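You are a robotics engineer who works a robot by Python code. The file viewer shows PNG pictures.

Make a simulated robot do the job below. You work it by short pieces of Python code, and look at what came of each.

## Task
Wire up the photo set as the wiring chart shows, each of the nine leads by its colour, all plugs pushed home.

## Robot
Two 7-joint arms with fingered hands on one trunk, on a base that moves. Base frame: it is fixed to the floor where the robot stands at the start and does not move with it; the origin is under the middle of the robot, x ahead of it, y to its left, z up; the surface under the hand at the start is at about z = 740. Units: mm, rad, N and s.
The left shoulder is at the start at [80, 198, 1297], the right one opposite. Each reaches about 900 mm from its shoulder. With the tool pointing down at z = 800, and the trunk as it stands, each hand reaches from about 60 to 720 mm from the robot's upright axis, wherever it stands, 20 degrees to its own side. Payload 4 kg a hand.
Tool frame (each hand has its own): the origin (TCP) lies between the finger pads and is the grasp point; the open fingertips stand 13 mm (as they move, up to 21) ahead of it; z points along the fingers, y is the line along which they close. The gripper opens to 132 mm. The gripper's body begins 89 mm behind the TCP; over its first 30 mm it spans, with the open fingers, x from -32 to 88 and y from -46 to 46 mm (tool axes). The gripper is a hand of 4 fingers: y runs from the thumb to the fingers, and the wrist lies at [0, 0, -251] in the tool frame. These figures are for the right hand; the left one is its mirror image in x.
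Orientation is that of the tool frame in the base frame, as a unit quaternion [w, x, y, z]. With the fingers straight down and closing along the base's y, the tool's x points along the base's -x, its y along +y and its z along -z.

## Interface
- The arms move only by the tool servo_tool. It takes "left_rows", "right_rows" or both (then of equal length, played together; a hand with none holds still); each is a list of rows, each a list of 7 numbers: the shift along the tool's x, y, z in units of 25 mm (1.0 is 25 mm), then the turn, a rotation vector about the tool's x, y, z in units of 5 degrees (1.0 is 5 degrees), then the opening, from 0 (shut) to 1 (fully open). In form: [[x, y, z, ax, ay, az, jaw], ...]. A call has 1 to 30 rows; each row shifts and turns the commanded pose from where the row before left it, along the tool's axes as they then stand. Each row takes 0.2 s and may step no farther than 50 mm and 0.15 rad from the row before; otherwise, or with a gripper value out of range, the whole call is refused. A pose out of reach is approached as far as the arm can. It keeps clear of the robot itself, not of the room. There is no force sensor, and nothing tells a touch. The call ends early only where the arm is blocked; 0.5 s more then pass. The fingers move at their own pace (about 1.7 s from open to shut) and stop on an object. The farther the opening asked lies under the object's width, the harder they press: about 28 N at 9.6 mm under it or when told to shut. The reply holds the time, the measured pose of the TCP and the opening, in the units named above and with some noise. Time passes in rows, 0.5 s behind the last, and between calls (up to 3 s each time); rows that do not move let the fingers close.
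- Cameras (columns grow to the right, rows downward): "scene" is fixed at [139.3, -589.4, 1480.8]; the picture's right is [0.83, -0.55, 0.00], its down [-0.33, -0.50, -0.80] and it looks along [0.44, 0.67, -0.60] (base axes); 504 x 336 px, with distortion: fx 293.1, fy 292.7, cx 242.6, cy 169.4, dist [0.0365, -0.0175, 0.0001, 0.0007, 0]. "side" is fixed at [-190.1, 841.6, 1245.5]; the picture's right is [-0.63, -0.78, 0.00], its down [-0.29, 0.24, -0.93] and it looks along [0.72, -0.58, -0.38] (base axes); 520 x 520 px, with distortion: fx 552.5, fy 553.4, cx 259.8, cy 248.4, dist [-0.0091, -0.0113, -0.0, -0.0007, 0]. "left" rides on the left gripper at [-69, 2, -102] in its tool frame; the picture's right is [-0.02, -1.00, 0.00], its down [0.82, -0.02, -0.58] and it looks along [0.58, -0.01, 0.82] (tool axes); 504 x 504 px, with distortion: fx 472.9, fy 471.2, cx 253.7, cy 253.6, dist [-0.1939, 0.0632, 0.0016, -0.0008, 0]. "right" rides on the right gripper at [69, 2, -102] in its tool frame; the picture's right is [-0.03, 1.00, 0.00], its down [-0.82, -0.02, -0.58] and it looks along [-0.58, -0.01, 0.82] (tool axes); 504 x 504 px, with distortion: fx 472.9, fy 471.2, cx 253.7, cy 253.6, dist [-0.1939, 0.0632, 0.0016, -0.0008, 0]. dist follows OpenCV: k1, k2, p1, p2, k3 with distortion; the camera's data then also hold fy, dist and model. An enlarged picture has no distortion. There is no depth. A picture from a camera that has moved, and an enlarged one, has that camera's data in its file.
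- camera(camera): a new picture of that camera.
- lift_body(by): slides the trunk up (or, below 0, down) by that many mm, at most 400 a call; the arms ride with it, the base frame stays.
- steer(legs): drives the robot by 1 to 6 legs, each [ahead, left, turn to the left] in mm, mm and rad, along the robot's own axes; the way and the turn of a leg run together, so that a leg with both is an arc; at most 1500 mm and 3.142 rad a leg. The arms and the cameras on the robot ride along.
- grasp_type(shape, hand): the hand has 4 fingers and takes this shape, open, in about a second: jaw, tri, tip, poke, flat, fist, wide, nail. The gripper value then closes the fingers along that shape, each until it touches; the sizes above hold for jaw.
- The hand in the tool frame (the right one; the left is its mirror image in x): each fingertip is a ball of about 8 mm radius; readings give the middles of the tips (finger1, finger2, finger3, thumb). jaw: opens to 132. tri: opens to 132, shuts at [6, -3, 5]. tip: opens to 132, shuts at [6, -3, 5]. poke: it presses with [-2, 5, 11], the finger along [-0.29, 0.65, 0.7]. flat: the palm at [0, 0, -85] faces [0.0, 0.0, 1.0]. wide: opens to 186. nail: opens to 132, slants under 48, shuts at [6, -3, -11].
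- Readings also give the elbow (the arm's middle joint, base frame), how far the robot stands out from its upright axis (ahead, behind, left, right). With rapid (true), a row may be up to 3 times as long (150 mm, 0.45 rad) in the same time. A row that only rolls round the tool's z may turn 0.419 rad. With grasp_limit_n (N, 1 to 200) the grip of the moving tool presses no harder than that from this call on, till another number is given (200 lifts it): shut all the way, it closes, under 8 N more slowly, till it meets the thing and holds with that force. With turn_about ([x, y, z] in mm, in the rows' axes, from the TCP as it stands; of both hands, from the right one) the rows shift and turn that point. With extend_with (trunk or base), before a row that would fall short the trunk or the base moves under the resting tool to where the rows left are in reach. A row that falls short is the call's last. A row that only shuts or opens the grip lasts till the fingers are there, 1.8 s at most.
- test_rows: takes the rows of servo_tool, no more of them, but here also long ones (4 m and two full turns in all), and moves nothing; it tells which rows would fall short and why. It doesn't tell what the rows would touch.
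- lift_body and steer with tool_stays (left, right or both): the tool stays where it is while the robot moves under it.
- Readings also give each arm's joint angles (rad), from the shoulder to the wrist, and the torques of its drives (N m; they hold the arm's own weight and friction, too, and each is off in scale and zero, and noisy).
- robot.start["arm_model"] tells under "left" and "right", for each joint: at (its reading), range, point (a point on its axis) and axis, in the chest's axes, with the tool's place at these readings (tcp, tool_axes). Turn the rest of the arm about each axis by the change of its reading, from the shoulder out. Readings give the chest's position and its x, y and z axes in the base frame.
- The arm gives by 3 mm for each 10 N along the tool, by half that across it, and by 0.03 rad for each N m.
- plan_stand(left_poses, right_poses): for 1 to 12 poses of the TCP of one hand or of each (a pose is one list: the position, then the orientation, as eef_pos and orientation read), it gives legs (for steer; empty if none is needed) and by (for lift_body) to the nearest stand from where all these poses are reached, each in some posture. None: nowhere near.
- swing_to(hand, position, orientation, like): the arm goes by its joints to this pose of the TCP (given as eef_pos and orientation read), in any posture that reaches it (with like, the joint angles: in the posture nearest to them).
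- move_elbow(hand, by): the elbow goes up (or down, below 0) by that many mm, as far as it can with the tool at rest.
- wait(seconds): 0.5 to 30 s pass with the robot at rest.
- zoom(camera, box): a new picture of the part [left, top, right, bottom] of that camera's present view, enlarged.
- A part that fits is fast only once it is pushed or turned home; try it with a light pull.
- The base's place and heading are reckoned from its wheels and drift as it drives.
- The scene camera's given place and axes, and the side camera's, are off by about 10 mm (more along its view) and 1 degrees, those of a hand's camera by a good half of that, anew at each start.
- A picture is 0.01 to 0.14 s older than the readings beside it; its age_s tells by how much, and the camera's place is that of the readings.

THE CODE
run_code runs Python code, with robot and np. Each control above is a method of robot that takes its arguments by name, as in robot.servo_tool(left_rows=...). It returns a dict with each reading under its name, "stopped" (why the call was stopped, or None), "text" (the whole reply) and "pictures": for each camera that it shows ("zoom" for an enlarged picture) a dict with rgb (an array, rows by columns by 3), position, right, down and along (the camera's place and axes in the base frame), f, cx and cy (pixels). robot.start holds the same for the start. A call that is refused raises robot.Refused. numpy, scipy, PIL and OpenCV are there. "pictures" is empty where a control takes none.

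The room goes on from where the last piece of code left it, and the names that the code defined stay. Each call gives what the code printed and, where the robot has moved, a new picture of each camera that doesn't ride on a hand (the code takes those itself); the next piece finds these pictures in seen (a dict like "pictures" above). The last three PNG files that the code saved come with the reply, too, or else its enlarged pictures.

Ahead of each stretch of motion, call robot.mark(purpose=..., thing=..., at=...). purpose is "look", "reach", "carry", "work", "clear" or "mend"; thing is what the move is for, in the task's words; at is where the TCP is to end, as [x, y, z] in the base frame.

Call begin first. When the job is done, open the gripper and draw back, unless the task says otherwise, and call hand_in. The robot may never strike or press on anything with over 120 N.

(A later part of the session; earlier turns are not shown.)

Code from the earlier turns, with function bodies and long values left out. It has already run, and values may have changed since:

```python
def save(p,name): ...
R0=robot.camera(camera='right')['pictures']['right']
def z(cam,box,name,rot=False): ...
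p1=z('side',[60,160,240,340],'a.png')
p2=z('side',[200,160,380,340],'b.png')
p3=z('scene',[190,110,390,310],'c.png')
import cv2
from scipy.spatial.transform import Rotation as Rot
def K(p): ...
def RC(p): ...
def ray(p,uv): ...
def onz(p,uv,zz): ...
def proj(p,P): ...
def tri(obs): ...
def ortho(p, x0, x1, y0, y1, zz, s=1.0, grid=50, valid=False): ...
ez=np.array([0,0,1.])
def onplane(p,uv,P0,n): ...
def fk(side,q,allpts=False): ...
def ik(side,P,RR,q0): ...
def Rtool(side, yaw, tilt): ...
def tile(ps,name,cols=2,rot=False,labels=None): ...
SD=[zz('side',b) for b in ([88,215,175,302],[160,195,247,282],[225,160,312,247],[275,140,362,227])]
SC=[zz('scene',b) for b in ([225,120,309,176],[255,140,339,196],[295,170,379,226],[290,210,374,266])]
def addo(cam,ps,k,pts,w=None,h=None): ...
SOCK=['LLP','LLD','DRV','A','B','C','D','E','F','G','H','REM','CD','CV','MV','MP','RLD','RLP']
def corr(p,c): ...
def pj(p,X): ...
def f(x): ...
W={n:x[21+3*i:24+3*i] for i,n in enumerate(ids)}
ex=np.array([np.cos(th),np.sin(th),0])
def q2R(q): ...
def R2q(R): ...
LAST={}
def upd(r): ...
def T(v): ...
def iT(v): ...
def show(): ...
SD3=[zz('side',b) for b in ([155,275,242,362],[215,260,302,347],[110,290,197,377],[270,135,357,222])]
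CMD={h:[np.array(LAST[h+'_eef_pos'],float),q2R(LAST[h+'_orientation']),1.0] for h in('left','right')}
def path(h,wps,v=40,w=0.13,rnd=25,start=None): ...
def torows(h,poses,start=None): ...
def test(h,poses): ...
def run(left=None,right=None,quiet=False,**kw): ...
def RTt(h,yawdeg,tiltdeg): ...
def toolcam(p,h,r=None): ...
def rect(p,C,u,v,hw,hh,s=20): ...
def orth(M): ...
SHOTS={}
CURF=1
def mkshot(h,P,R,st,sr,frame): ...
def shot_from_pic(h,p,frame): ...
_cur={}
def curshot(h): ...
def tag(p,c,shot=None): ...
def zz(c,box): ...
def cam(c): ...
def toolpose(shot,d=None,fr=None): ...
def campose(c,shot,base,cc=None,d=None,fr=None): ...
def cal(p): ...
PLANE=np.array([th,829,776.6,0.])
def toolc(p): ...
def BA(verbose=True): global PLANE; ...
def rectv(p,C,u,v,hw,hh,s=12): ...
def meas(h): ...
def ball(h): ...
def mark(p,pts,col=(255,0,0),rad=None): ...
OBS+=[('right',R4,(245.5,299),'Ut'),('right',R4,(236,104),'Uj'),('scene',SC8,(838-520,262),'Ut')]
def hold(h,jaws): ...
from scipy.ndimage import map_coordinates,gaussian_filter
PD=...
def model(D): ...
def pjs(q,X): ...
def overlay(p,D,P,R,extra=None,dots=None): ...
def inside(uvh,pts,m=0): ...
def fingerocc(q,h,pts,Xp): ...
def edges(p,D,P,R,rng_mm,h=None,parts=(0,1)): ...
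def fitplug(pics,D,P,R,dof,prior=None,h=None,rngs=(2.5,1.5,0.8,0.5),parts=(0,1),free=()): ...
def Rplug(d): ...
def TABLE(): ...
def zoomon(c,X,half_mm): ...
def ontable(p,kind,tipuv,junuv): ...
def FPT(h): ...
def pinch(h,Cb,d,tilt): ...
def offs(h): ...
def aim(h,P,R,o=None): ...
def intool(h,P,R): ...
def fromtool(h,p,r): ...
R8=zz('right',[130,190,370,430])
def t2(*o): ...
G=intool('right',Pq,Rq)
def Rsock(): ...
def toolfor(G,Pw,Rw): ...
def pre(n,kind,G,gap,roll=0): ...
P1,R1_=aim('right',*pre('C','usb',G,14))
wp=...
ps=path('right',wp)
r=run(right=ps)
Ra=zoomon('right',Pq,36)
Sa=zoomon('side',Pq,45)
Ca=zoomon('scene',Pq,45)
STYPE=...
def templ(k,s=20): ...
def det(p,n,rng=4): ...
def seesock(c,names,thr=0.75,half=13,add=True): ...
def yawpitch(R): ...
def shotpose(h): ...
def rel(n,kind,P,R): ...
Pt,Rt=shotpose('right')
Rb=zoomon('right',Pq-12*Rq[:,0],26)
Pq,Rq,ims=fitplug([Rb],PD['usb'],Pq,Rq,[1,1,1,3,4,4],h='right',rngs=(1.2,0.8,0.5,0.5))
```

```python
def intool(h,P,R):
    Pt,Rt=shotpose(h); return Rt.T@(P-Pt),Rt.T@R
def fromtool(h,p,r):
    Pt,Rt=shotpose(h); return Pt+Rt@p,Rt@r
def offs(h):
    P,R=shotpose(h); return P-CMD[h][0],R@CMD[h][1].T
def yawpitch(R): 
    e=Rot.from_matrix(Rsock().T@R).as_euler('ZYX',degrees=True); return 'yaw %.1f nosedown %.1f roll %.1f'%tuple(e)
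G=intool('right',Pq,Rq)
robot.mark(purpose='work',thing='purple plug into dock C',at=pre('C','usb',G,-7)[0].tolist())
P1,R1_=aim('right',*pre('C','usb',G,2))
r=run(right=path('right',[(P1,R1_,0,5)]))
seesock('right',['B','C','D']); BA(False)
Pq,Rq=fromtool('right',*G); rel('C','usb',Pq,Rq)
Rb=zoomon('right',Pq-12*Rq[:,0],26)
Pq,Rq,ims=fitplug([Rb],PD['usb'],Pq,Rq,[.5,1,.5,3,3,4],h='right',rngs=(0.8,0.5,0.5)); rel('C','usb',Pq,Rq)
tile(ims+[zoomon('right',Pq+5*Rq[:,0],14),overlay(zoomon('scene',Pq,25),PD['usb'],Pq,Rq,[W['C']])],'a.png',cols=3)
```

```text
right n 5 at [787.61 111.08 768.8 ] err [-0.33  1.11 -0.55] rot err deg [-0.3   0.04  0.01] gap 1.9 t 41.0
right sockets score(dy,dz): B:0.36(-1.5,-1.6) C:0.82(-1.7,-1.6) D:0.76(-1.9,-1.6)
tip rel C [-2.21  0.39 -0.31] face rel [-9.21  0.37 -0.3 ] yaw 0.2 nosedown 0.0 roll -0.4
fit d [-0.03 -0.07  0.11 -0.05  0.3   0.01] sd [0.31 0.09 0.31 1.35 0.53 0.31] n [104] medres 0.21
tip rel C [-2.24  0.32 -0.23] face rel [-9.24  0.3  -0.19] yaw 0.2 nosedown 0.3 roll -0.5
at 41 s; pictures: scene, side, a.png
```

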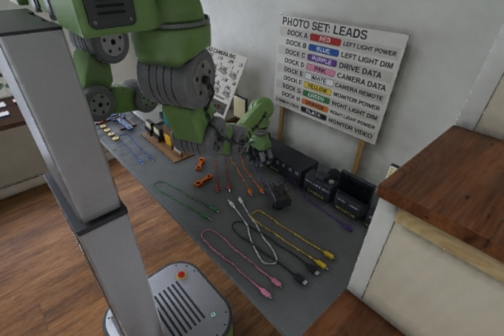

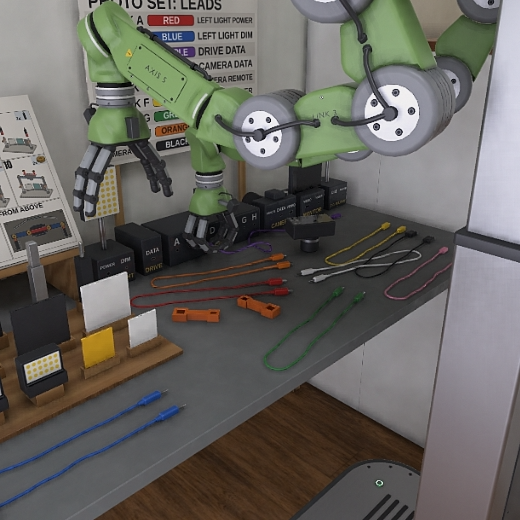

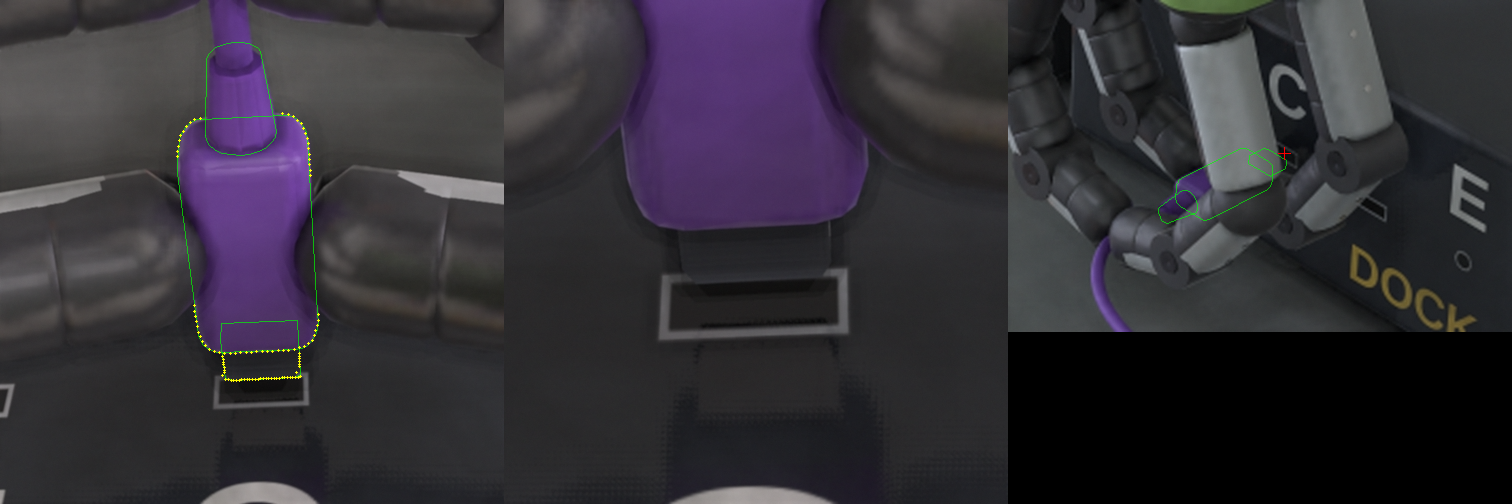

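```python
for s_ in SHOTS.values(): s_['st']=max(s_['st'],1.1); s_['sr']=max(s_['sr'],0.002)
def curshot(h):
    key=(h,LAST['t'])
    if key not in _cur: _cur[key]=mkshot(h,LAST[h+'_eef_pos'],q2R(LAST[h+'_orientation']),1.1,0.002,CURF)
    return _cur[key]
G0=intool('right',Pq,Rq)
BA()
for k,s_ in SHOTS.items(): print(k,np.degrees(s_['d'][:3]),iT(s_['d'][3:]))
Pq,Rq=fromtool('right',*G0)
Pq,Rq,ims=fitplug([Rb],PD['usb'],Pq,Rq,[1,1,1,3,3,4],h='right',rngs=(1.2,0.8,0.5,0.5)); rel('C','usb',Pq,Rq); G=intool('right',Pq,Rq); print(G[0])
```

```text
rms 0.37 plane 5.96 [830.11 776.91   0.1 ] sd [0.86 1.06 0.88] FR {0: array([1.38, 1.48, 0.13])}
side [ 0.39 -0.16  0.24] [-3.66 -8.36  9.12] sd [0.13 0.14 0.11] [3.38 2.76 4.07]
scene [-0.74 -0.98 -0.93] [  1.89   4.95 -19.05] sd [0.16 0.17 0.15] [3.31 3.5  3.23]
right [-0.28 -0.33  0.04] [  1.56   1.71 -10.95] sd [0.14 0.13 0.14] [0.58 0.64 1.07]
left [0.27 0.02 0.31] [-1.34  2.76  0.7 ] sd [0.32 0.27 0.27] [2.52 2.59 2.81]
worst [('scene', None, 'CV', 1.0), ('side', None, 'MV', 1.0), ('scene', None, 'Uj', 1.0), ('scene', None, 'Ut', 1.0), ('scene', None, 'g1', 1.0)] tool [ 0.16  0.27  0.23 -0.14  0.02  0.41]
0 [0.03 0.01 0.  ] [ 0.03  0.02 -0.41]
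1 [-0.04  0.   -0.02] [-0.59 -1.    0.6 ]
2 [0.01 0.02 0.02] [-0.19  0.1   0.1 ]
3 [ 0.02 -0.01  0.04] [0.31 1.02 0.53]
4 [0.01 0.01 0.  ] [-0.72  0.11 -0.23]
5 [-0.01 -0.    0.01] [ 0.55  0.08 -0.02]
6 [0. 0. 0.] [0. 0. 0.]
7 [0. 0. 0.] [0. 0. 0.]
8 [0. 0. 0.] [0. 0. 0.]
9 [0. 0. 0.] [0. 0. 0.]
10 [0. 0. 0.] [0. 0. 0.]
11 [0. 0. 0.] [0. 0. 0.]
12 [0. 0. 0.] [0. 0. 0.]
13 [ 0.01  0.01 -0.02] [ 0.04 -1.09 -0.91]
14 [ 0. -0.  0.] [0.42 0.78 0.57]
fit d [-0.11  0.03  0.1  -0.16  0.09 -0.08] sd [0.47 0.09 0.47 1.3  0.6  0.29] n [106] medres 0.21
tip rel C [-2.34  0.4  -0.09] face rel [-9.34  0.39 -0.03] yaw 0.1 nosedown 0.4 roll -0.6
[-33.01  -0.07  -8.19]
at 41 s; pictures: none, as the robot has not moved
```

```python
def look(n,kind,h='right',nb=None,fit=True,sig=[2,1,1,3,4,4],fixed=('scene',)):
    global G,Pq,Rq
    seesock(h,nb or SOCK); BA(False)
    Pq,Rq=fromtool(h,*G); rel(n,kind,Pq,Rq)
    Rb=zoomon(h,Pq-12*Rq[:,0],27); ims=[overlay(Rb,PD[kind],Pq,Rq,[W[n]])]
    if fit:
        Pq,Rq,ims=fitplug([Rb],PD[kind],Pq,Rq,sig,h=h,rngs=(2,1.2,0.8,0.5,0.5),parts=fit if isinstance(fit,tuple) else (0,1)); rel(n,kind,Pq,Rq); print('in tool',intool(h,Pq,Rq)[0])
    tile(ims+[zoomon(h,Pq+3*Rq[:,0],14)]+[overlay(zoomon(c,Pq-8*Rq[:,0],30),PD[kind],Pq,Rq,[W[n]]) for c in fixed],'a.png',cols=3)
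P1,R1_=aim('right',*pre('C','usb',G,-8))
r=run(right=path('right',[(P1,R1_,0,2.5)])); print(r['right_fingertips'],r['right_joint torques'])
look('C','usb',nb=['B','D'],fit=(0,))
```

```text
right n 6 at [795.75 111.   768.3 ] err [-2.59  1.33 -0.84] rot err deg [-0.27  0.2   0.2 ] gap 1.9 t 42.6
[[18.0, 6.0, -9.6], [-17.6, 12.1, -11.6], [-17.7, -11.1, -10.3], [17.8, -8.1, -10.0]] [2.86, 20.44, 14.11, 8.01, -0.98, -1.97, -0.03]
right sockets score(dy,dz): B:0.24(-3.8,-0.7) D:0.22(0.4,0.7)
tip rel C [ 5.36 -0.43 -0.98] face rel [-1.64 -0.46 -0.96] yaw 0.2 nosedown 0.2 roll 0.0
fit d [-0.72  0.25 -0.09  0.49 -1.02  0.9 ] sd [0.68 0.15 0.58 1.69 1.45 0.49] n [60] medres 0.3
tip rel C [ 4.63 -0.08 -0.94] face rel [-2.37 -0.21 -1.04] yaw 1.1 nosedown -0.9 roll 0.5
in tool [-32.28   0.15  -8.09]
at 43 s; pictures: scene, side, a.png
```

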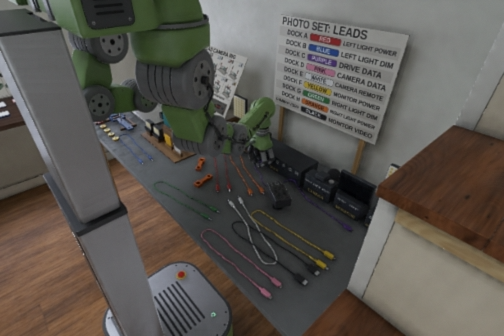

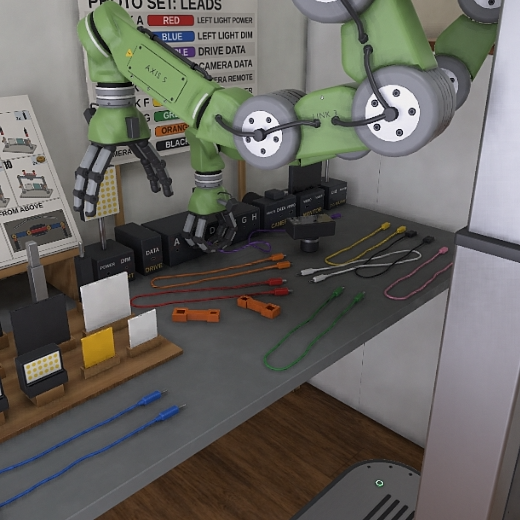

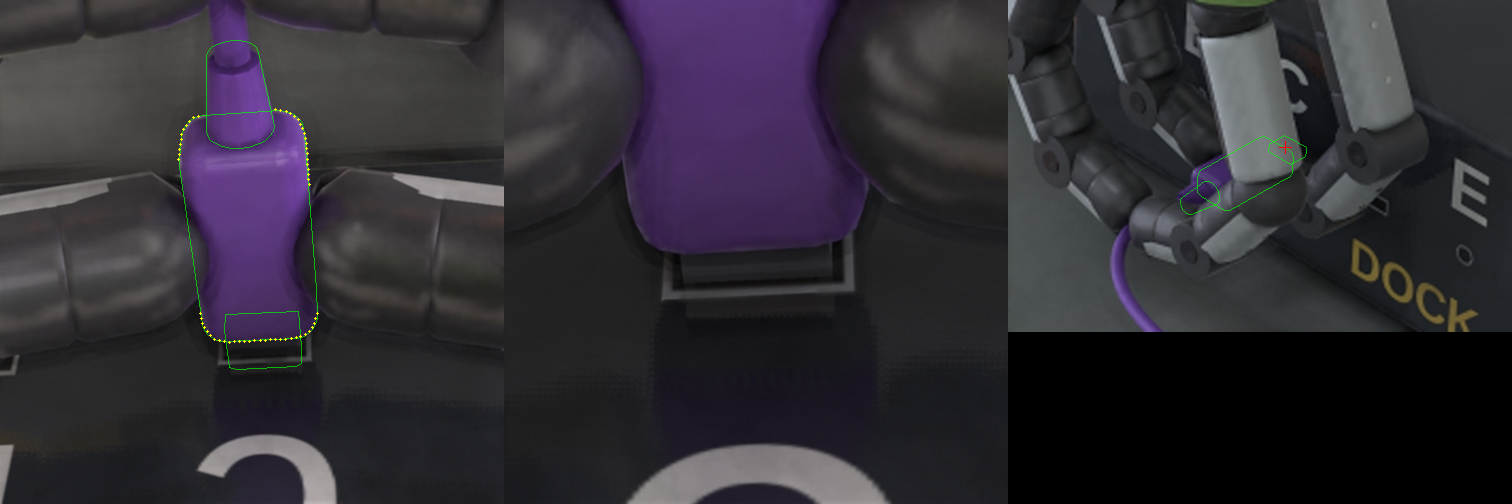

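```python
def push(h,dx,v=2,jaw=0,dy=0,dz=0,**kw):
    P,R,_=CMD[h]; r=run(**{h:path(h,[(P+Rsock()@[dx,dy,dz],R,jaw,v)])},**kw); print(r[h+'_fingertips'],'tq',r[h+'_joint torques']); return r
r=push('right',4,grasp_limit_n=10)
look('C','usb',nb=['B','D'],fit=(0,))
```

```text
right n 4 at [798.03 109.84 767.6 ] err [-4.3   0.2  -1.54] rot err deg [-0.27  0.2   0.2 ] gap 1.2 t 43.7
[[18.0, 6.0, -9.6], [-17.6, 12.1, -11.6], [-17.7, -11.1, -10.3], [17.8, -8.1, -10.0]] tq [2.22, 20.03, 14.46, 8.67, -1.16, -1.93, 0.02]
right sockets score(dy,dz): B:0.19(-4.0,-2.8) D:0.18(2.7,-1.3)
tip rel C [ 7.65 -1.58 -1.68] face rel [ 0.65 -1.6  -1.66] yaw 0.2 nosedown 0.2 roll 0.0
fit d [-1.03  0.04  0.36  0.8  -2.08 -0.14] sd [0.66 0.14 0.56 1.71 1.52 0.47] n [61] medres 0.3
tip rel C [ 6.61 -1.56 -1.06] face rel [-0.38 -1.57 -1.29] yaw 0.0 nosedown -1.9 roll 0.8
in tool [-31.97  -0.07  -8.54]
at 44 s; pictures: scene, side, a.png
```

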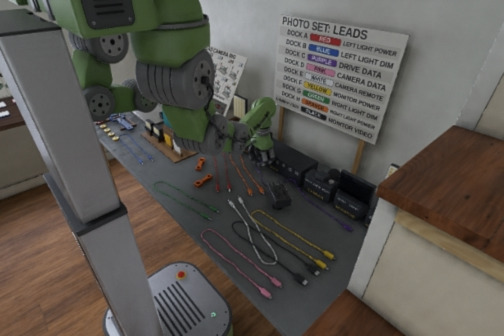

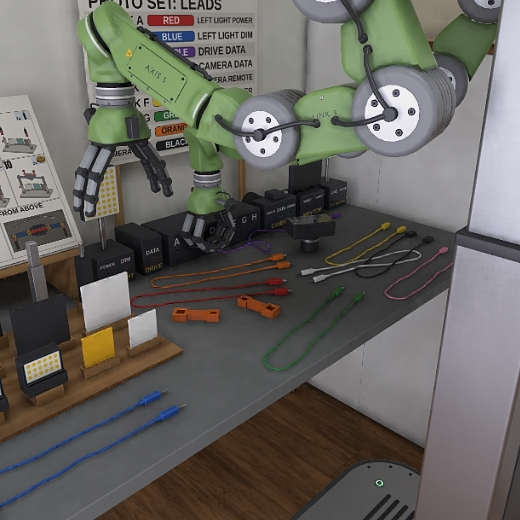

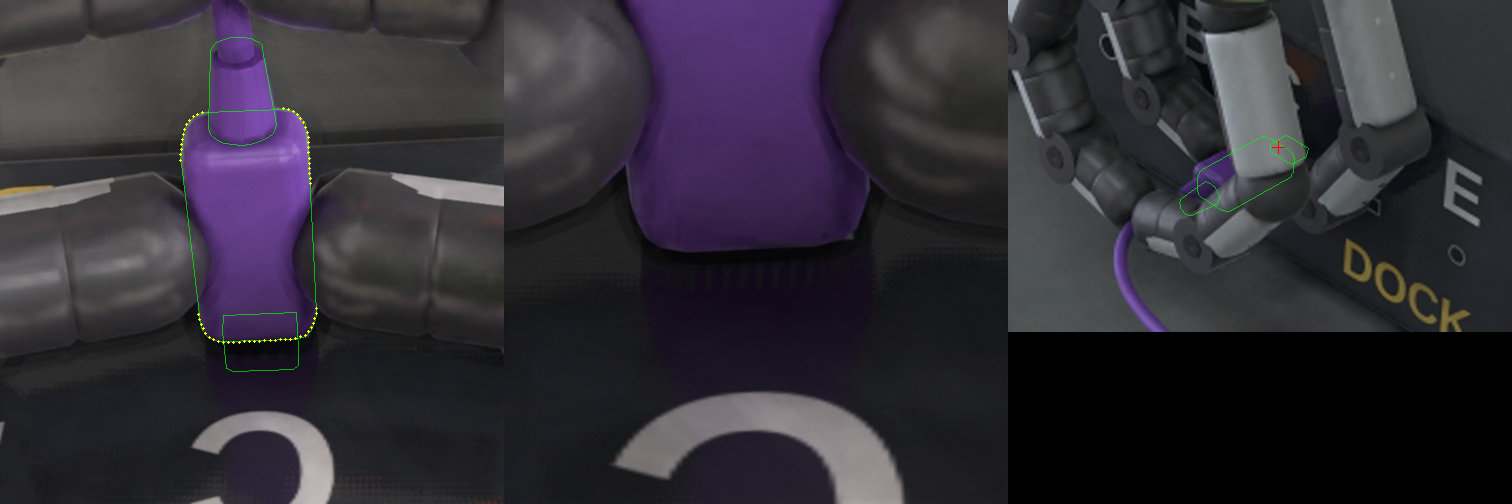

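```python
r=push('right',2.5); print(iT(offs('right')[0]))
a=zz('right',[200,290,300,390])
r=push('right',-9.5,v=3)
b=zz('right',[200,290,300,390]); tile([a,b],'a.png')
```

```text
right n 2 at [798.23 109.82 767.8 ] err [-6.6   0.18 -1.34] rot err deg [-0.26  0.32  0.09] gap 1.1 t 44.3
[[18.0, 6.0, -9.6], [-17.6, 12.1, -11.6], [-17.7, -11.1, -10.3], [17.8, -8.1, -10.0]] tq [3.32, 22.14, 15.0, 8.62, -1.32, -2.65, 0.06]
[-6.6   0.18 -1.34]
right n 5 at [797.39 110.41 769.5 ] err [2.06 0.74 0.36] rot err deg [-0.41 -0.13  0.2 ] gap 0.7 t 45.5
[[18.0, 6.0, -9.6], [-17.6, 12.1, -11.6], [-17.7, -11.1, -10.3], [17.8, -8.1, -10.0]] tq [-0.39, 14.46, 10.95, 5.67, -0.01, 0.99, 0.03]
at 46 s; pictures: scene, side, a.png
```

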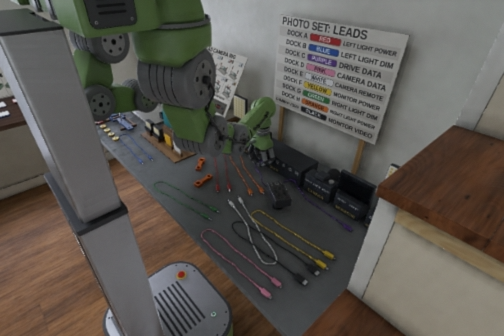

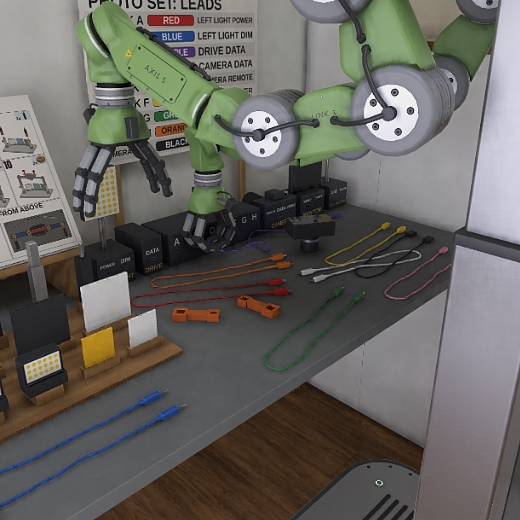

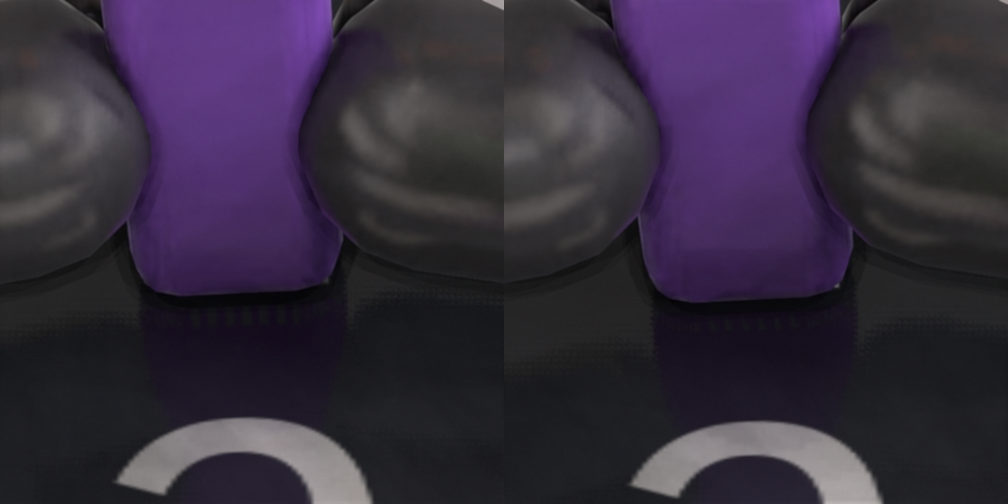

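```python
robot.mark(purpose='clear',thing='purple plug in dock C',at=T([775,110,830]).tolist())
P,R,_=CMD['right']; P=P+Rsock()@[1.5,0,0]
r=run(right=[(P,R,24/132),(P,R,24/132),(P,R,24/132)]+path('right',[(P+T([-3,0,25]),R,24/132,12),(P+T([-20,-10,60]),R,24/132,25)],start=(P,R,24/132)))
a=zoomon('right',W['C']-T([20,0,0]),50); b=zoomon('side',W['C']-T([20,0,0]),50); c=zoomon('scene',T([770,-250,745]),160); d_=zoomon('side',T([770,-150,745]),200)
tile([a,b,c,d_],'a.png')
```

```text
right n 9 at [777.44 101.72 830.8 ] err [0.6  2.05 1.66] rot err deg [-0.29 -0.03 -0.03] gap 24.2 t 47.8
at 48 s; pictures: scene, side, a.png
```

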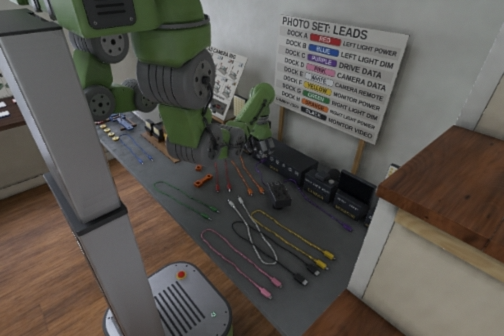

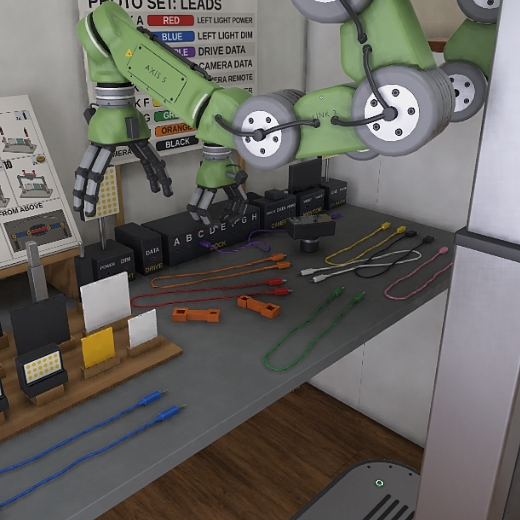

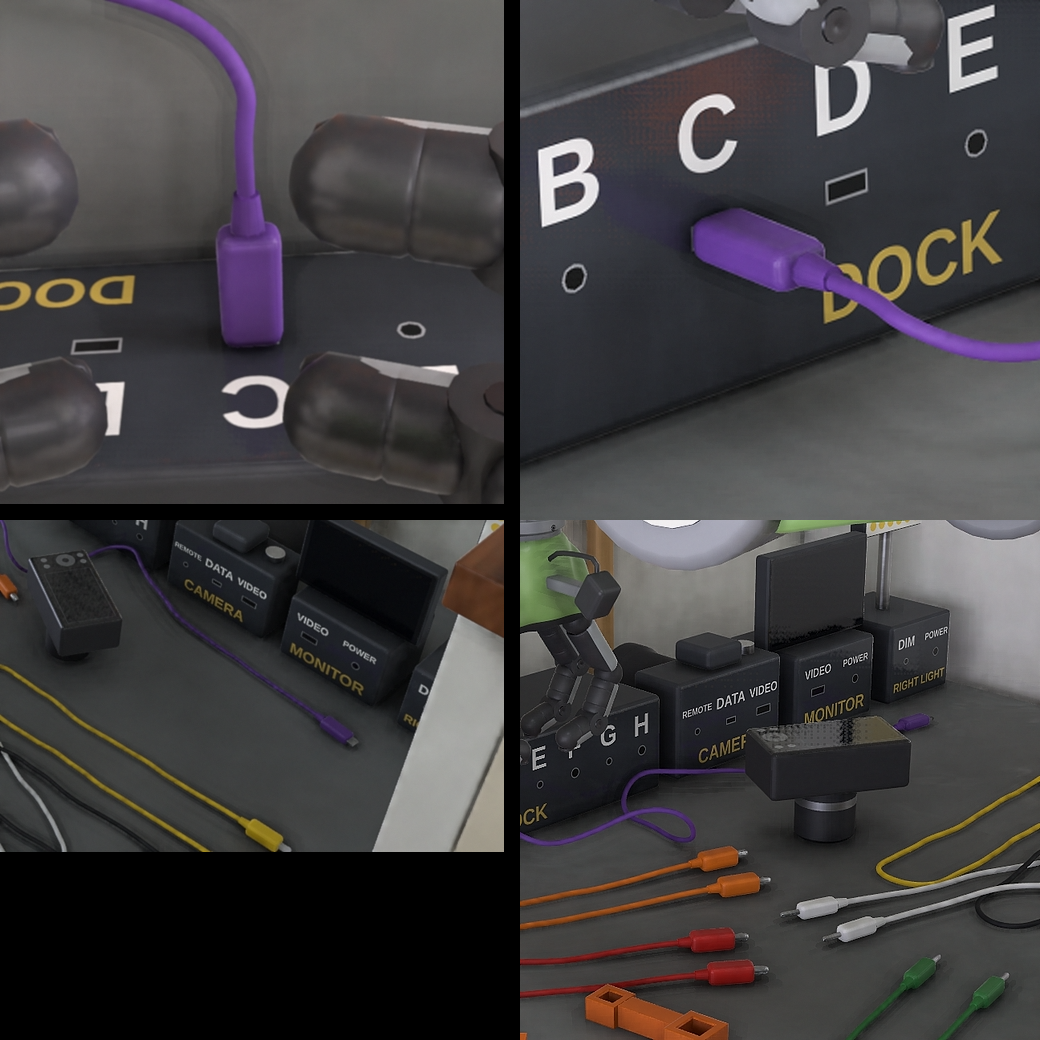

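```python
seesock('right',SOCK); BA(False)
ps_=zoomon('scene',T([781,-330,745]),35); pd_=zoomon('side',T([781,-330,745]),35)
Rp=Rplug(T([np.cos(np.radians(-94)),np.sin(np.radians(-94)),0])); Pp=T([779,-341,744.6])
Pp,Rp,ims=fitplug([ps_,pd_],PD['usb'],Pp,Rp,[8,8,.01,.01,.01,6],rngs=(5,3,2,1.2,1),parts=(0,))
print(iT(Pp),yawpitch(Rp))
Cb=Pp-14*Rp[:,0]; print(iT(Cb))
robot.mark(purpose='reach',thing='purple lead, second plug',at=T([741,-309,756]).tolist())
Rh=RTt('right',-91,0)
wp=[(T([770,0,850]),RTt('right',-30,0),24/132),(T([742,-230,845]),Rh,70/132),(T([741,-309,815]),Rh,100/132,30),(T([741,-309,785]),Rh,100/132,15)]
r=run(right=path('right',wp),grasp_limit_n=6); print(r['right_fingertips'])
a=cam('right'); tile(ims+[a,zoomon('side',T([770,-310,780]),90)],'a.png')
```

```text
right sockets score(dy,dz): A:0.62(-0.4,1.8) B:0.96(-0.2,1.8) C:0.22(0.9,-1.2) D:0.97(-0.0,1.8) E:0.96(0.1,1.9) F:0.95(0.2,1.9)
fit d [ 2.68  1.34  0.   -0.    0.   -1.9 ] sd [0.15 0.17 0.01 0.01 0.01 0.67] n [113, 61] medres 0.78
[ 780.15 -343.77  744.6 ] yaw -95.6 nosedown 0.0 roll -0.0
[ 781.59 -329.84  744.6 ]
right n 19 at [ 739.38 -309.68  786.7 ] err [-1.62 -0.68  1.7 ] rot err deg [-0.24  0.1  -0.26] gap 98.4 t 52.6
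[[17.5, 58.6, 4.8], [-18.5, 57.2, 4.9], [-17.9, -57.7, 4.6], [19.6, -58.2, 5.3]]
at 53 s; pictures: scene, side, a.png
```

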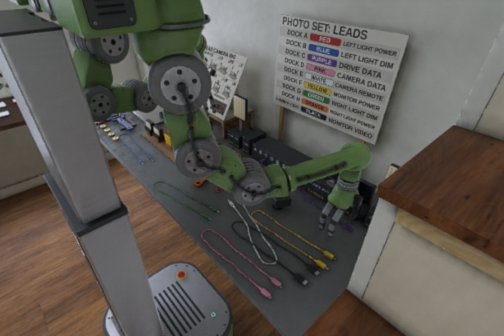

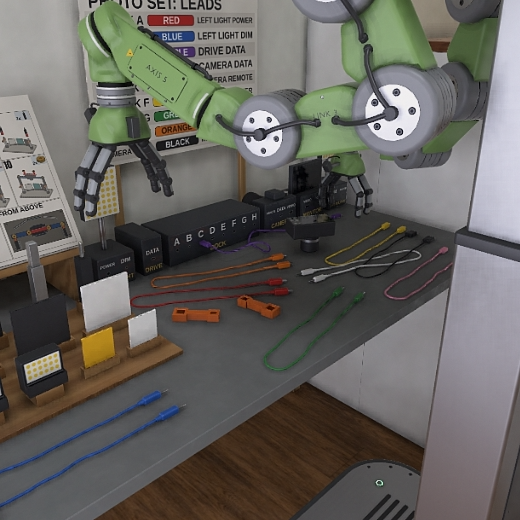

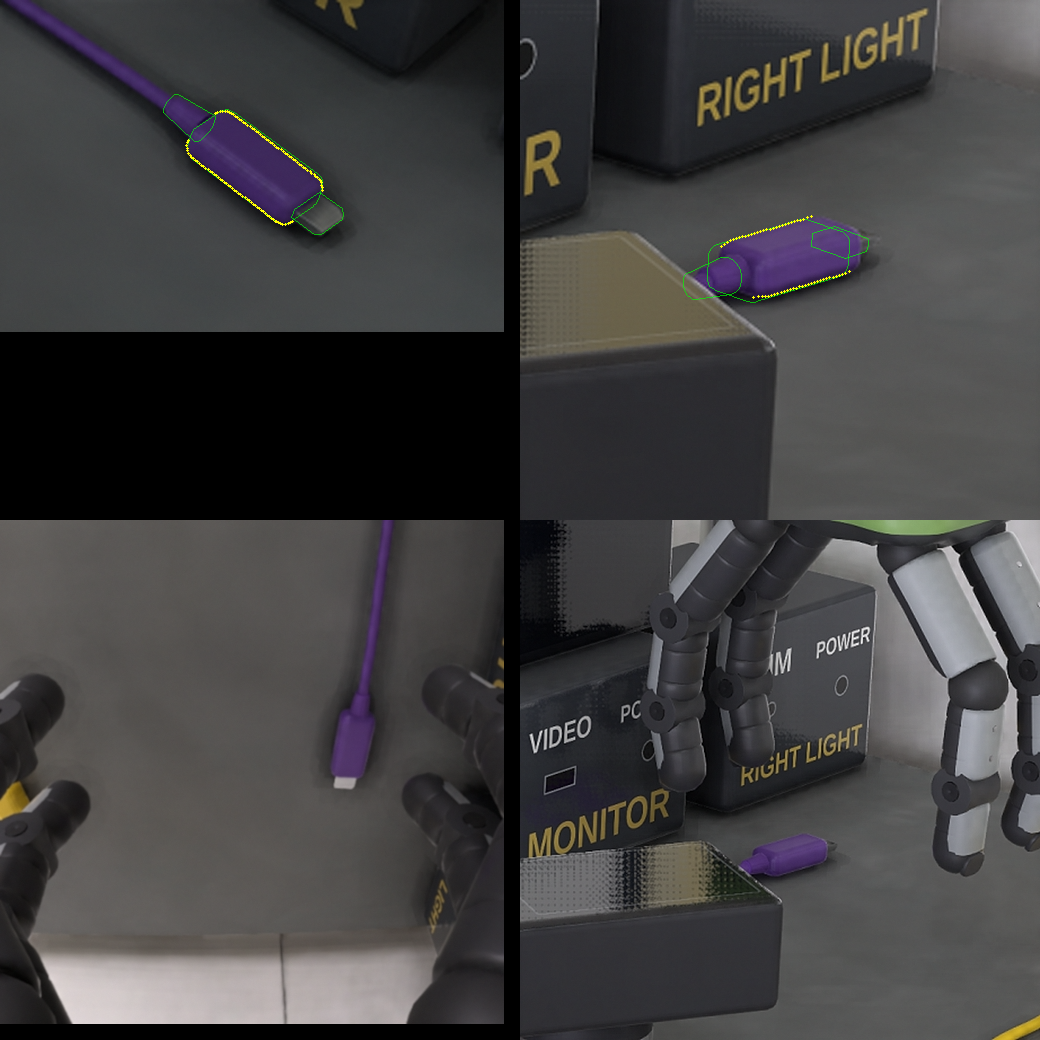

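```python
pz=zoomon('right',Pp-12*Rp[:,0],28)
Pp,Rp,ims=fitplug([pz],PD['usb'],Pp,Rp,[5,5,.01,.01,.01,5],h='right',rngs=(4,2.5,1.5,.8,.5))
Cb=iT(Pp-14*Rp[:,0]); print(Cb,yawpitch(Rp))
robot.mark(purpose='work',thing='purple lead, second plug: draw it away from the monitor',at=T([722,-311,756]).tolist())
x0_=Cb[0]+6.5+8+4.5-58; y0_=Cb[1]+19
Pa,Ra_=aim('right',T([x0_,y0_,755.0]),Rh)
wp=[(Pa+[0,0,14],Ra_,100/132,15),(Pa,Ra_,100/132,6),(Pa+T([-22,0,0]),Ra_,76/132,4.5)]
r=run(right=path('right',wp[:2])+path('right',wp[2:],start=wp[1][:3])); print(r['right_fingertips'],r['right_joint torques'])
a=cam('right'); tile([a,zoomon('side',T([750,-310,770]),70)],'a.png')
```

```text
fit d [ 1.88 -2.4  -0.    0.   -0.   -0.42] sd [0.06 0.06 0.01 0.01 0.01 0.24] n [164] medres 0.39
[ 779.11 -331.48  744.6 ] yaw -96.1 nosedown 0.0 roll -0.0
right n 13 at [ 718.76 -311.46  754.1 ] err [-0.97  0.34  0.8 ] rot err deg [-0.    0.   -0.03] gap 77.3 t 55.6
[[18.6, 45.7, 4.9], [-18.3, 47.4, 5.2], [-17.1, -49.1, 4.6], [18.1, -45.5, 4.4]] [-0.37, 11.82, 10.16, 5.82, 0.06, 0.05, -0.01]
at 56 s; pictures: scene, side, a.png
```

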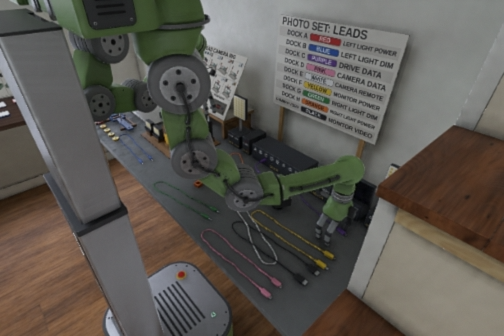

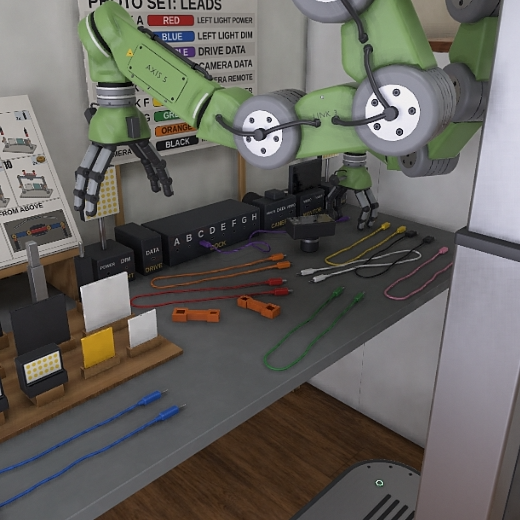

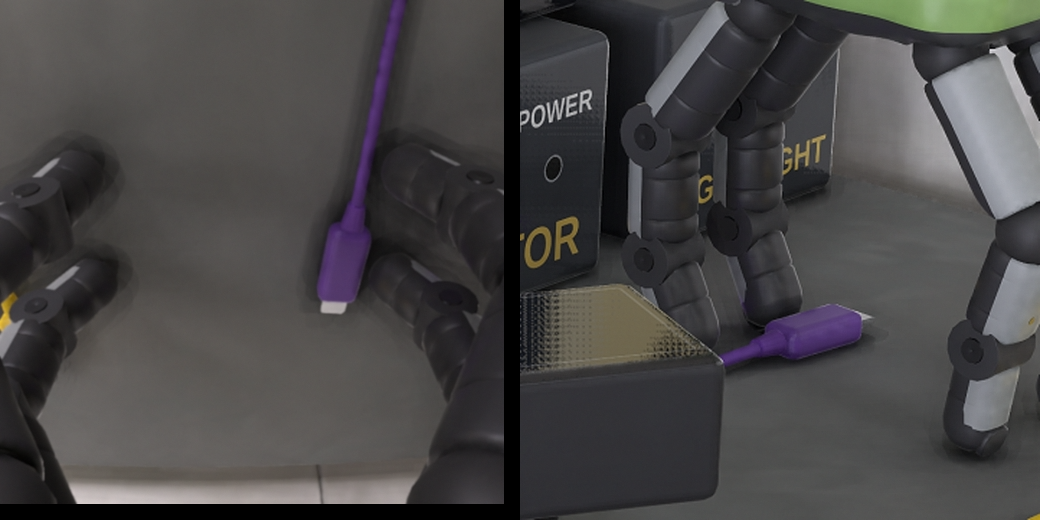

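```python
Pp,Rp=ontable(a,'usb',(332,313),(357,205))
def ontablefit(h,kind,Pp,Rp,rngs=(3,2,1.2,.8,.5)):
    pz=zoomon(h,Pp-12*Rp[:,0],28)
    Pp,Rp,ims=fitplug([pz],PD[kind],Pp,Rp,[5,5,.01,.01,.01,6],h=h,rngs=rngs)
    print('plug',iT(Pp),yawpitch(Rp)); return Pp,Rp,ims
Pp,Rp,ims=ontablefit('right','usb',Pp,Rp)
Cb=Pp-14.5*Rp[:,0]; Cb[2]=747.7; print(iT(Cb))
assert iT(Cb)[0]<756
robot.mark(purpose='reach',thing='purple lead, second plug',at=pinch('right',Cb,Rp[:,0],0)[0].tolist())
P,R=aim('right',*pinch('right',Cb,Rp[:,0],0))
P0,R0_,_=CMD['right']
wp=[(P0+T([4,0,14]),R0_,60/132,9),(P0+T([12,0,14]),R,24/132,3.5),(P+[0,0,20],R,24/132,10)]
r=run(right=path('right',wp)); print(r['right_fingertips'])
Pp,Rp,ims=ontablefit('right','usb',Pp,Rp)
tile(ims+[zoomon('side',T([770,-310,770]),70)],'a.png')
```

```text
fit d [-0.64 -0.34 -0.    0.   -0.   -0.52] sd [0.06 0.06 0.01 0.01 0.01 0.26] n [160] medres 0.44
plug [ 747.79 -341.01  744.66] yaw -96.9 nosedown -0.0 roll 0.0
[ 749.59 -326.62  747.7 ]
right n 8 at [ 752.2  -307.35  756.4 ] err [-0.59  1.75  1.1 ] rot err deg [-0.14  0.18 -0.08] gap 24.4 t 57.7
[[18.0, 17.6, -12.3], [-17.3, 18.3, -11.0], [-18.4, -19.4, -11.0], [19.6, -20.9, -10.1]]
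fit d [-2.04 -3.02  0.    0.   -0.   -0.38] sd [0.07 0.05 0.01 0.01 0.01 0.21] n [161] medres 0.13
plug [ 745.05 -338.61  744.66] yaw -97.2 nosedown -0.0 roll 0.0
at 58 s; pictures: scene, side, a.png
```

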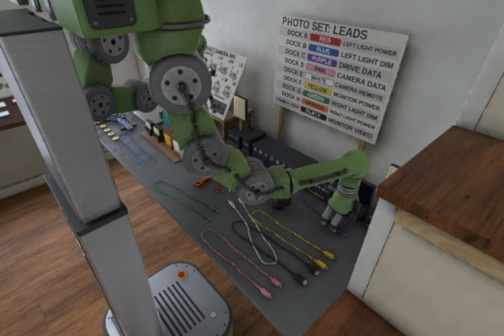

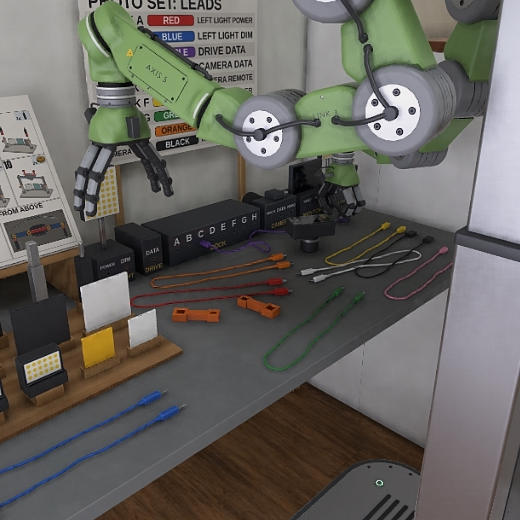

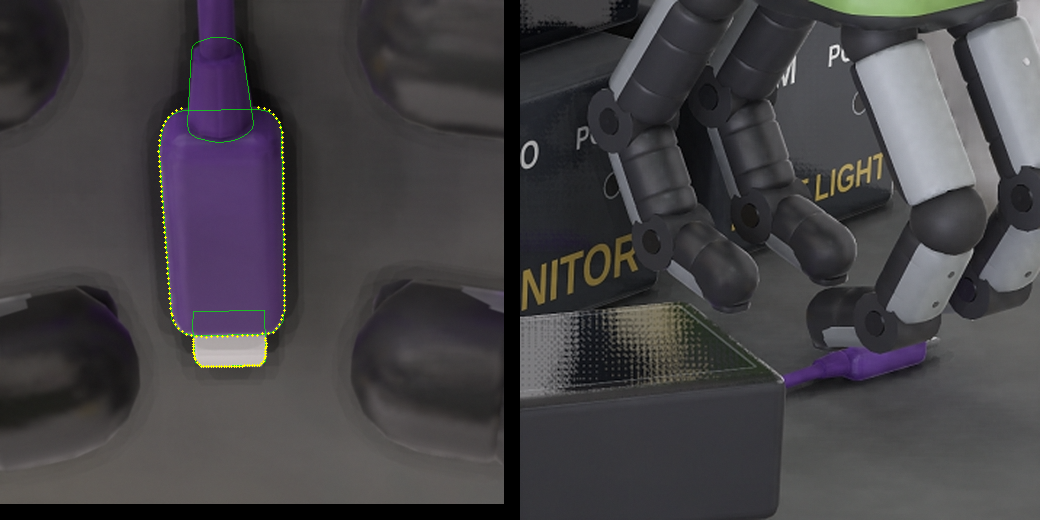

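```python
def pick(h,kind,Pp,Rp,back=14.5,gap=None,zc=747.0,f=6,lift=24):
    global G,Pq,Rq
    D=PD[kind]; gap=(gap or D['Wd']+11)/132
    Cb=Pp-back*Rp[:,0]; Cb[2]=zc
    Pw,Rw=pinch(h,Cb,Rp[:,0],0); P,R=aim(h,Pw,Rw); P[2]=Pw[2]
    r=run(**{h:path(h,[(P+[0,0,11],R,gap,12),(P,R,gap,6)])},grasp_limit_n=f); print(r[h+'_joint torques'])
    r=run(**{h:hold(h,[0])},quiet=True)
    Gp=(Rw.T@(Pp-Pw-[0,0,0.9]),Rw.T@Rp)
    return Gp
def lifted(h,kind,Gp,lift=24,fixed=('scene','side')):
    global G,Pq,Rq
    P,R,_=CMD[h]; r=run(**{h:path(h,[(P+[0,0,lift],R,0)],v=8)}); print(r[h+'_fingertips'])
    Pq,Rq=fromtool(h,*Gp); pz=zoomon(h,Pq-12*Rq[:,0],27)
    Pq,Rq,ims=fitplug([pz],PD[kind],Pq,Rq,[1.5,1.5,1,3,4,4],h=h,rngs=(2.5,1.5,0.8,0.5,0.5)); G=intool(h,Pq,Rq)
    print('in tool',G[0],'expected',Gp[0],'turn',np.degrees(Rot.from_matrix(Gp[1].T@G[1]).as_rotvec()))
    tile(ims+[overlay(zoomon(c,Pq-12*Rq[:,0],40),PD[kind],Pq,Rq) for c in fixed],'a.png',cols=3)
Gp=pick('right','usb',Pp,Rp)
robot.mark(purpose='carry',thing='purple lead, second plug, to drive DATA',at=T([778,242,769]).tolist())
lifted('right','usb',Gp)
```

```text
right n 5 at [ 749.67 -305.67  737.  ] err [-0.22  2.48  1.6 ] rot err deg [ 0.25  0.05 -0.08] gap 23.6 t 58.9
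[-0.6, 13.0, 9.68, 5.47, 0.26, 0.02, 0.0]
right n 5 at [ 748.94 -305.89  758.5 ] err [-0.94  2.26 -0.9 ] rot err deg [ 0.25  0.05 -0.08] gap 0.1 t 61.0
[[18.6, 6.1, -8.4], [-18.5, 7.1, -11.8], [-17.7, -7.4, -12.8], [19.3, -8.3, -9.0]]
Traceback (most recent call last):
  File "code51", line 15, in lifted
    Pq,Rq,ims=fitplug([pz],PD[kind],Pq,Rq,[1.5,1.5,1,3,4,4],h=h,rngs=(2.5,1.5,0.8,0.5,0.5)); G=intool(h,Pq,Rq)
              ~~~~~~~^^^^^^^^^^^^^^^^^^^^^^^^^^^^^^^^^^^^^^^^^^^^^^^^^^^^^^^^^^^^^^^^^^^^^^
  File "code35", line 83, in fitplug
    s=least_squares(g,x/sg); x=s.x*sg
  File "code35", line 82, in g
    r=f(y); return np.r_[np.sign(r)*np.sqrt(np.log1p(r**2))*0.7,y]
  File "code35", line 80, in f
    return np.concatenate(r)
           ~~~~~~~~~~~~~~^^^
ValueError: need at least one array to concatenate
at 61 s; pictures: scene, side, 237_zoom.png
```

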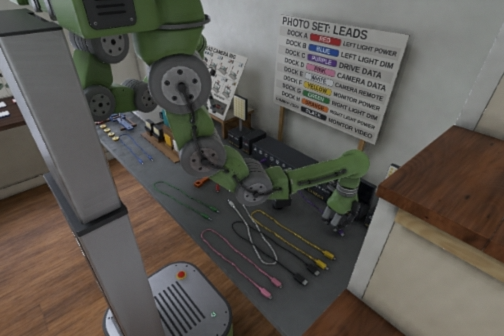

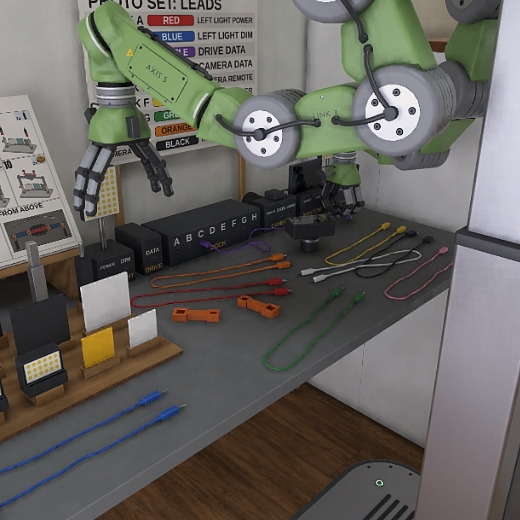

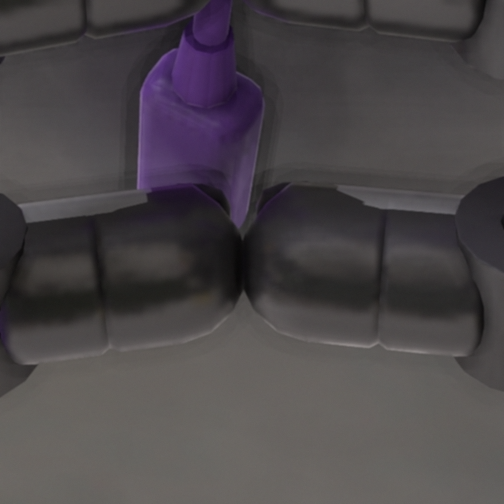

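```python
X=T([748,-320,755])
tile([zoomon('right',X,45),zoomon('side',X,35),zoomon('scene',X,35),cam('right'),zoomon('side',T([770,-20,760]),140),zoomon('scene',T([770,-20,760]),160)],'a.png',cols=3)
```

```text
at 61 s; pictures: a.png
```

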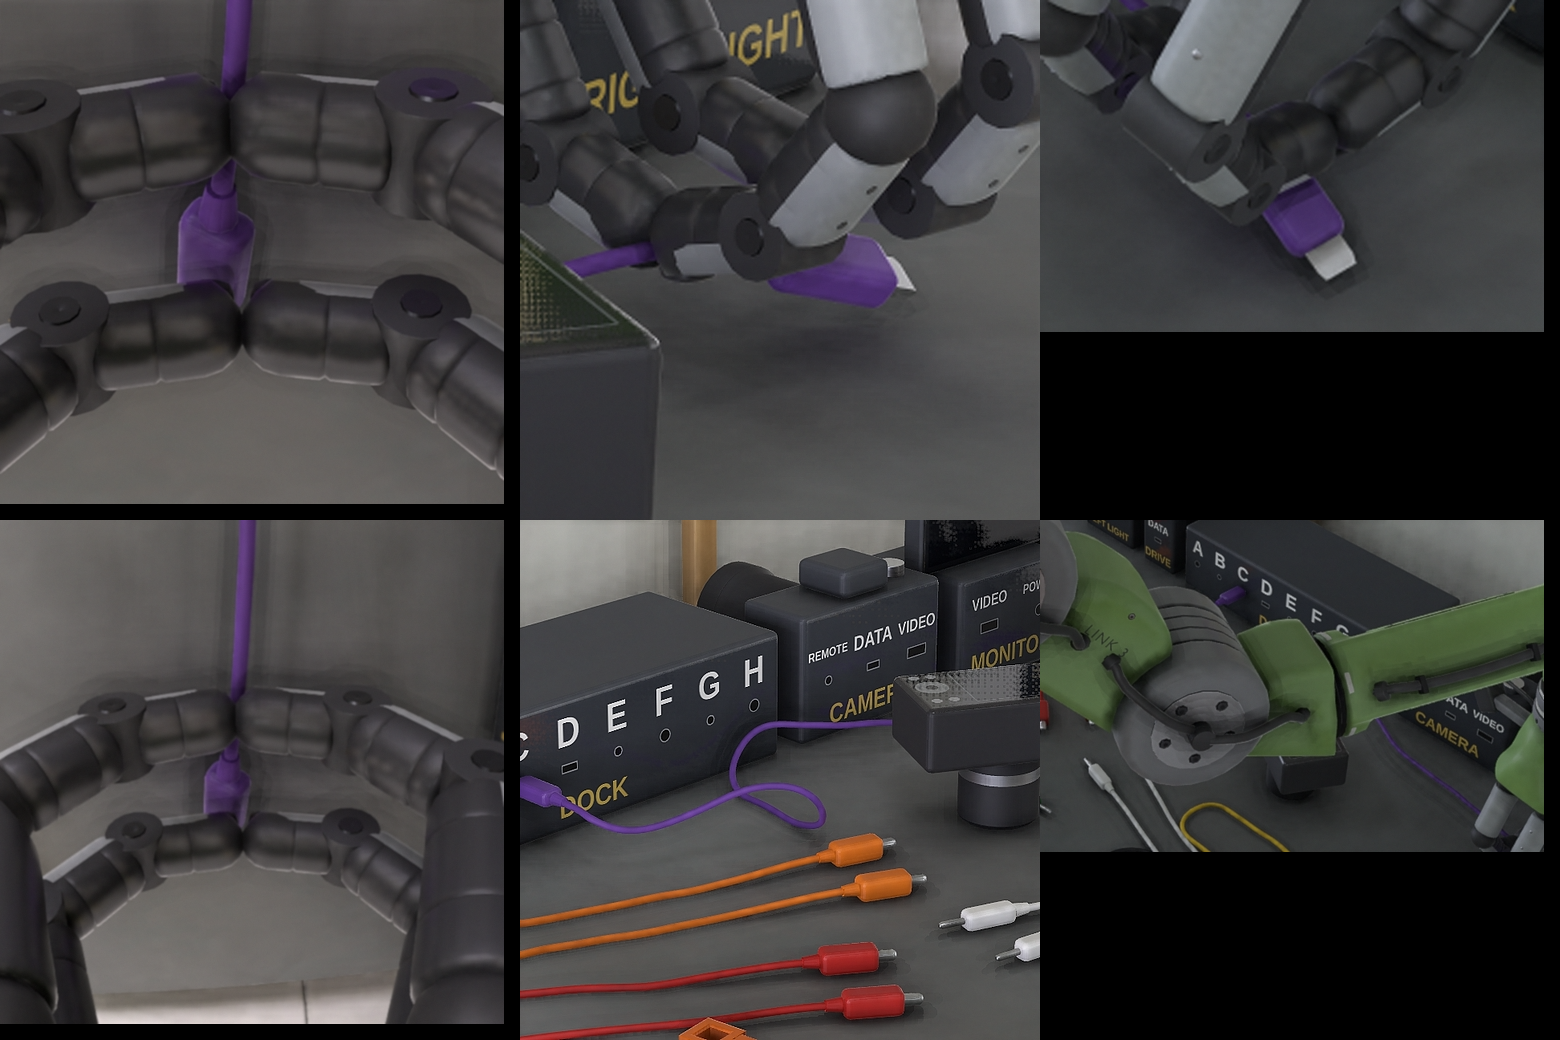

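```python
robot.mark(purpose='mend',thing='purple lead, second plug',at=T([749,-306,737]).tolist())
P,R,_=CMD['right']
r=run(right=path('right',[(P-[0,0,13],R,0,6)])+[(P-[0,0,13],R,26/132)]*3)
X=T([748,-320,748]); a=zoomon('right',X,40)
tile([a,zoomon('side',X,35),zoomon('scene',X,35)],'a.png',cols=3)
```

```text
right n 7 at [ 749.39 -306.34  745.1 ] err [-0.49  1.8  -1.3 ] rot err deg [ 0.18  0.14 -0.08] gap 25.8 t 63.2
at 63 s; pictures: scene, side, a.png
```

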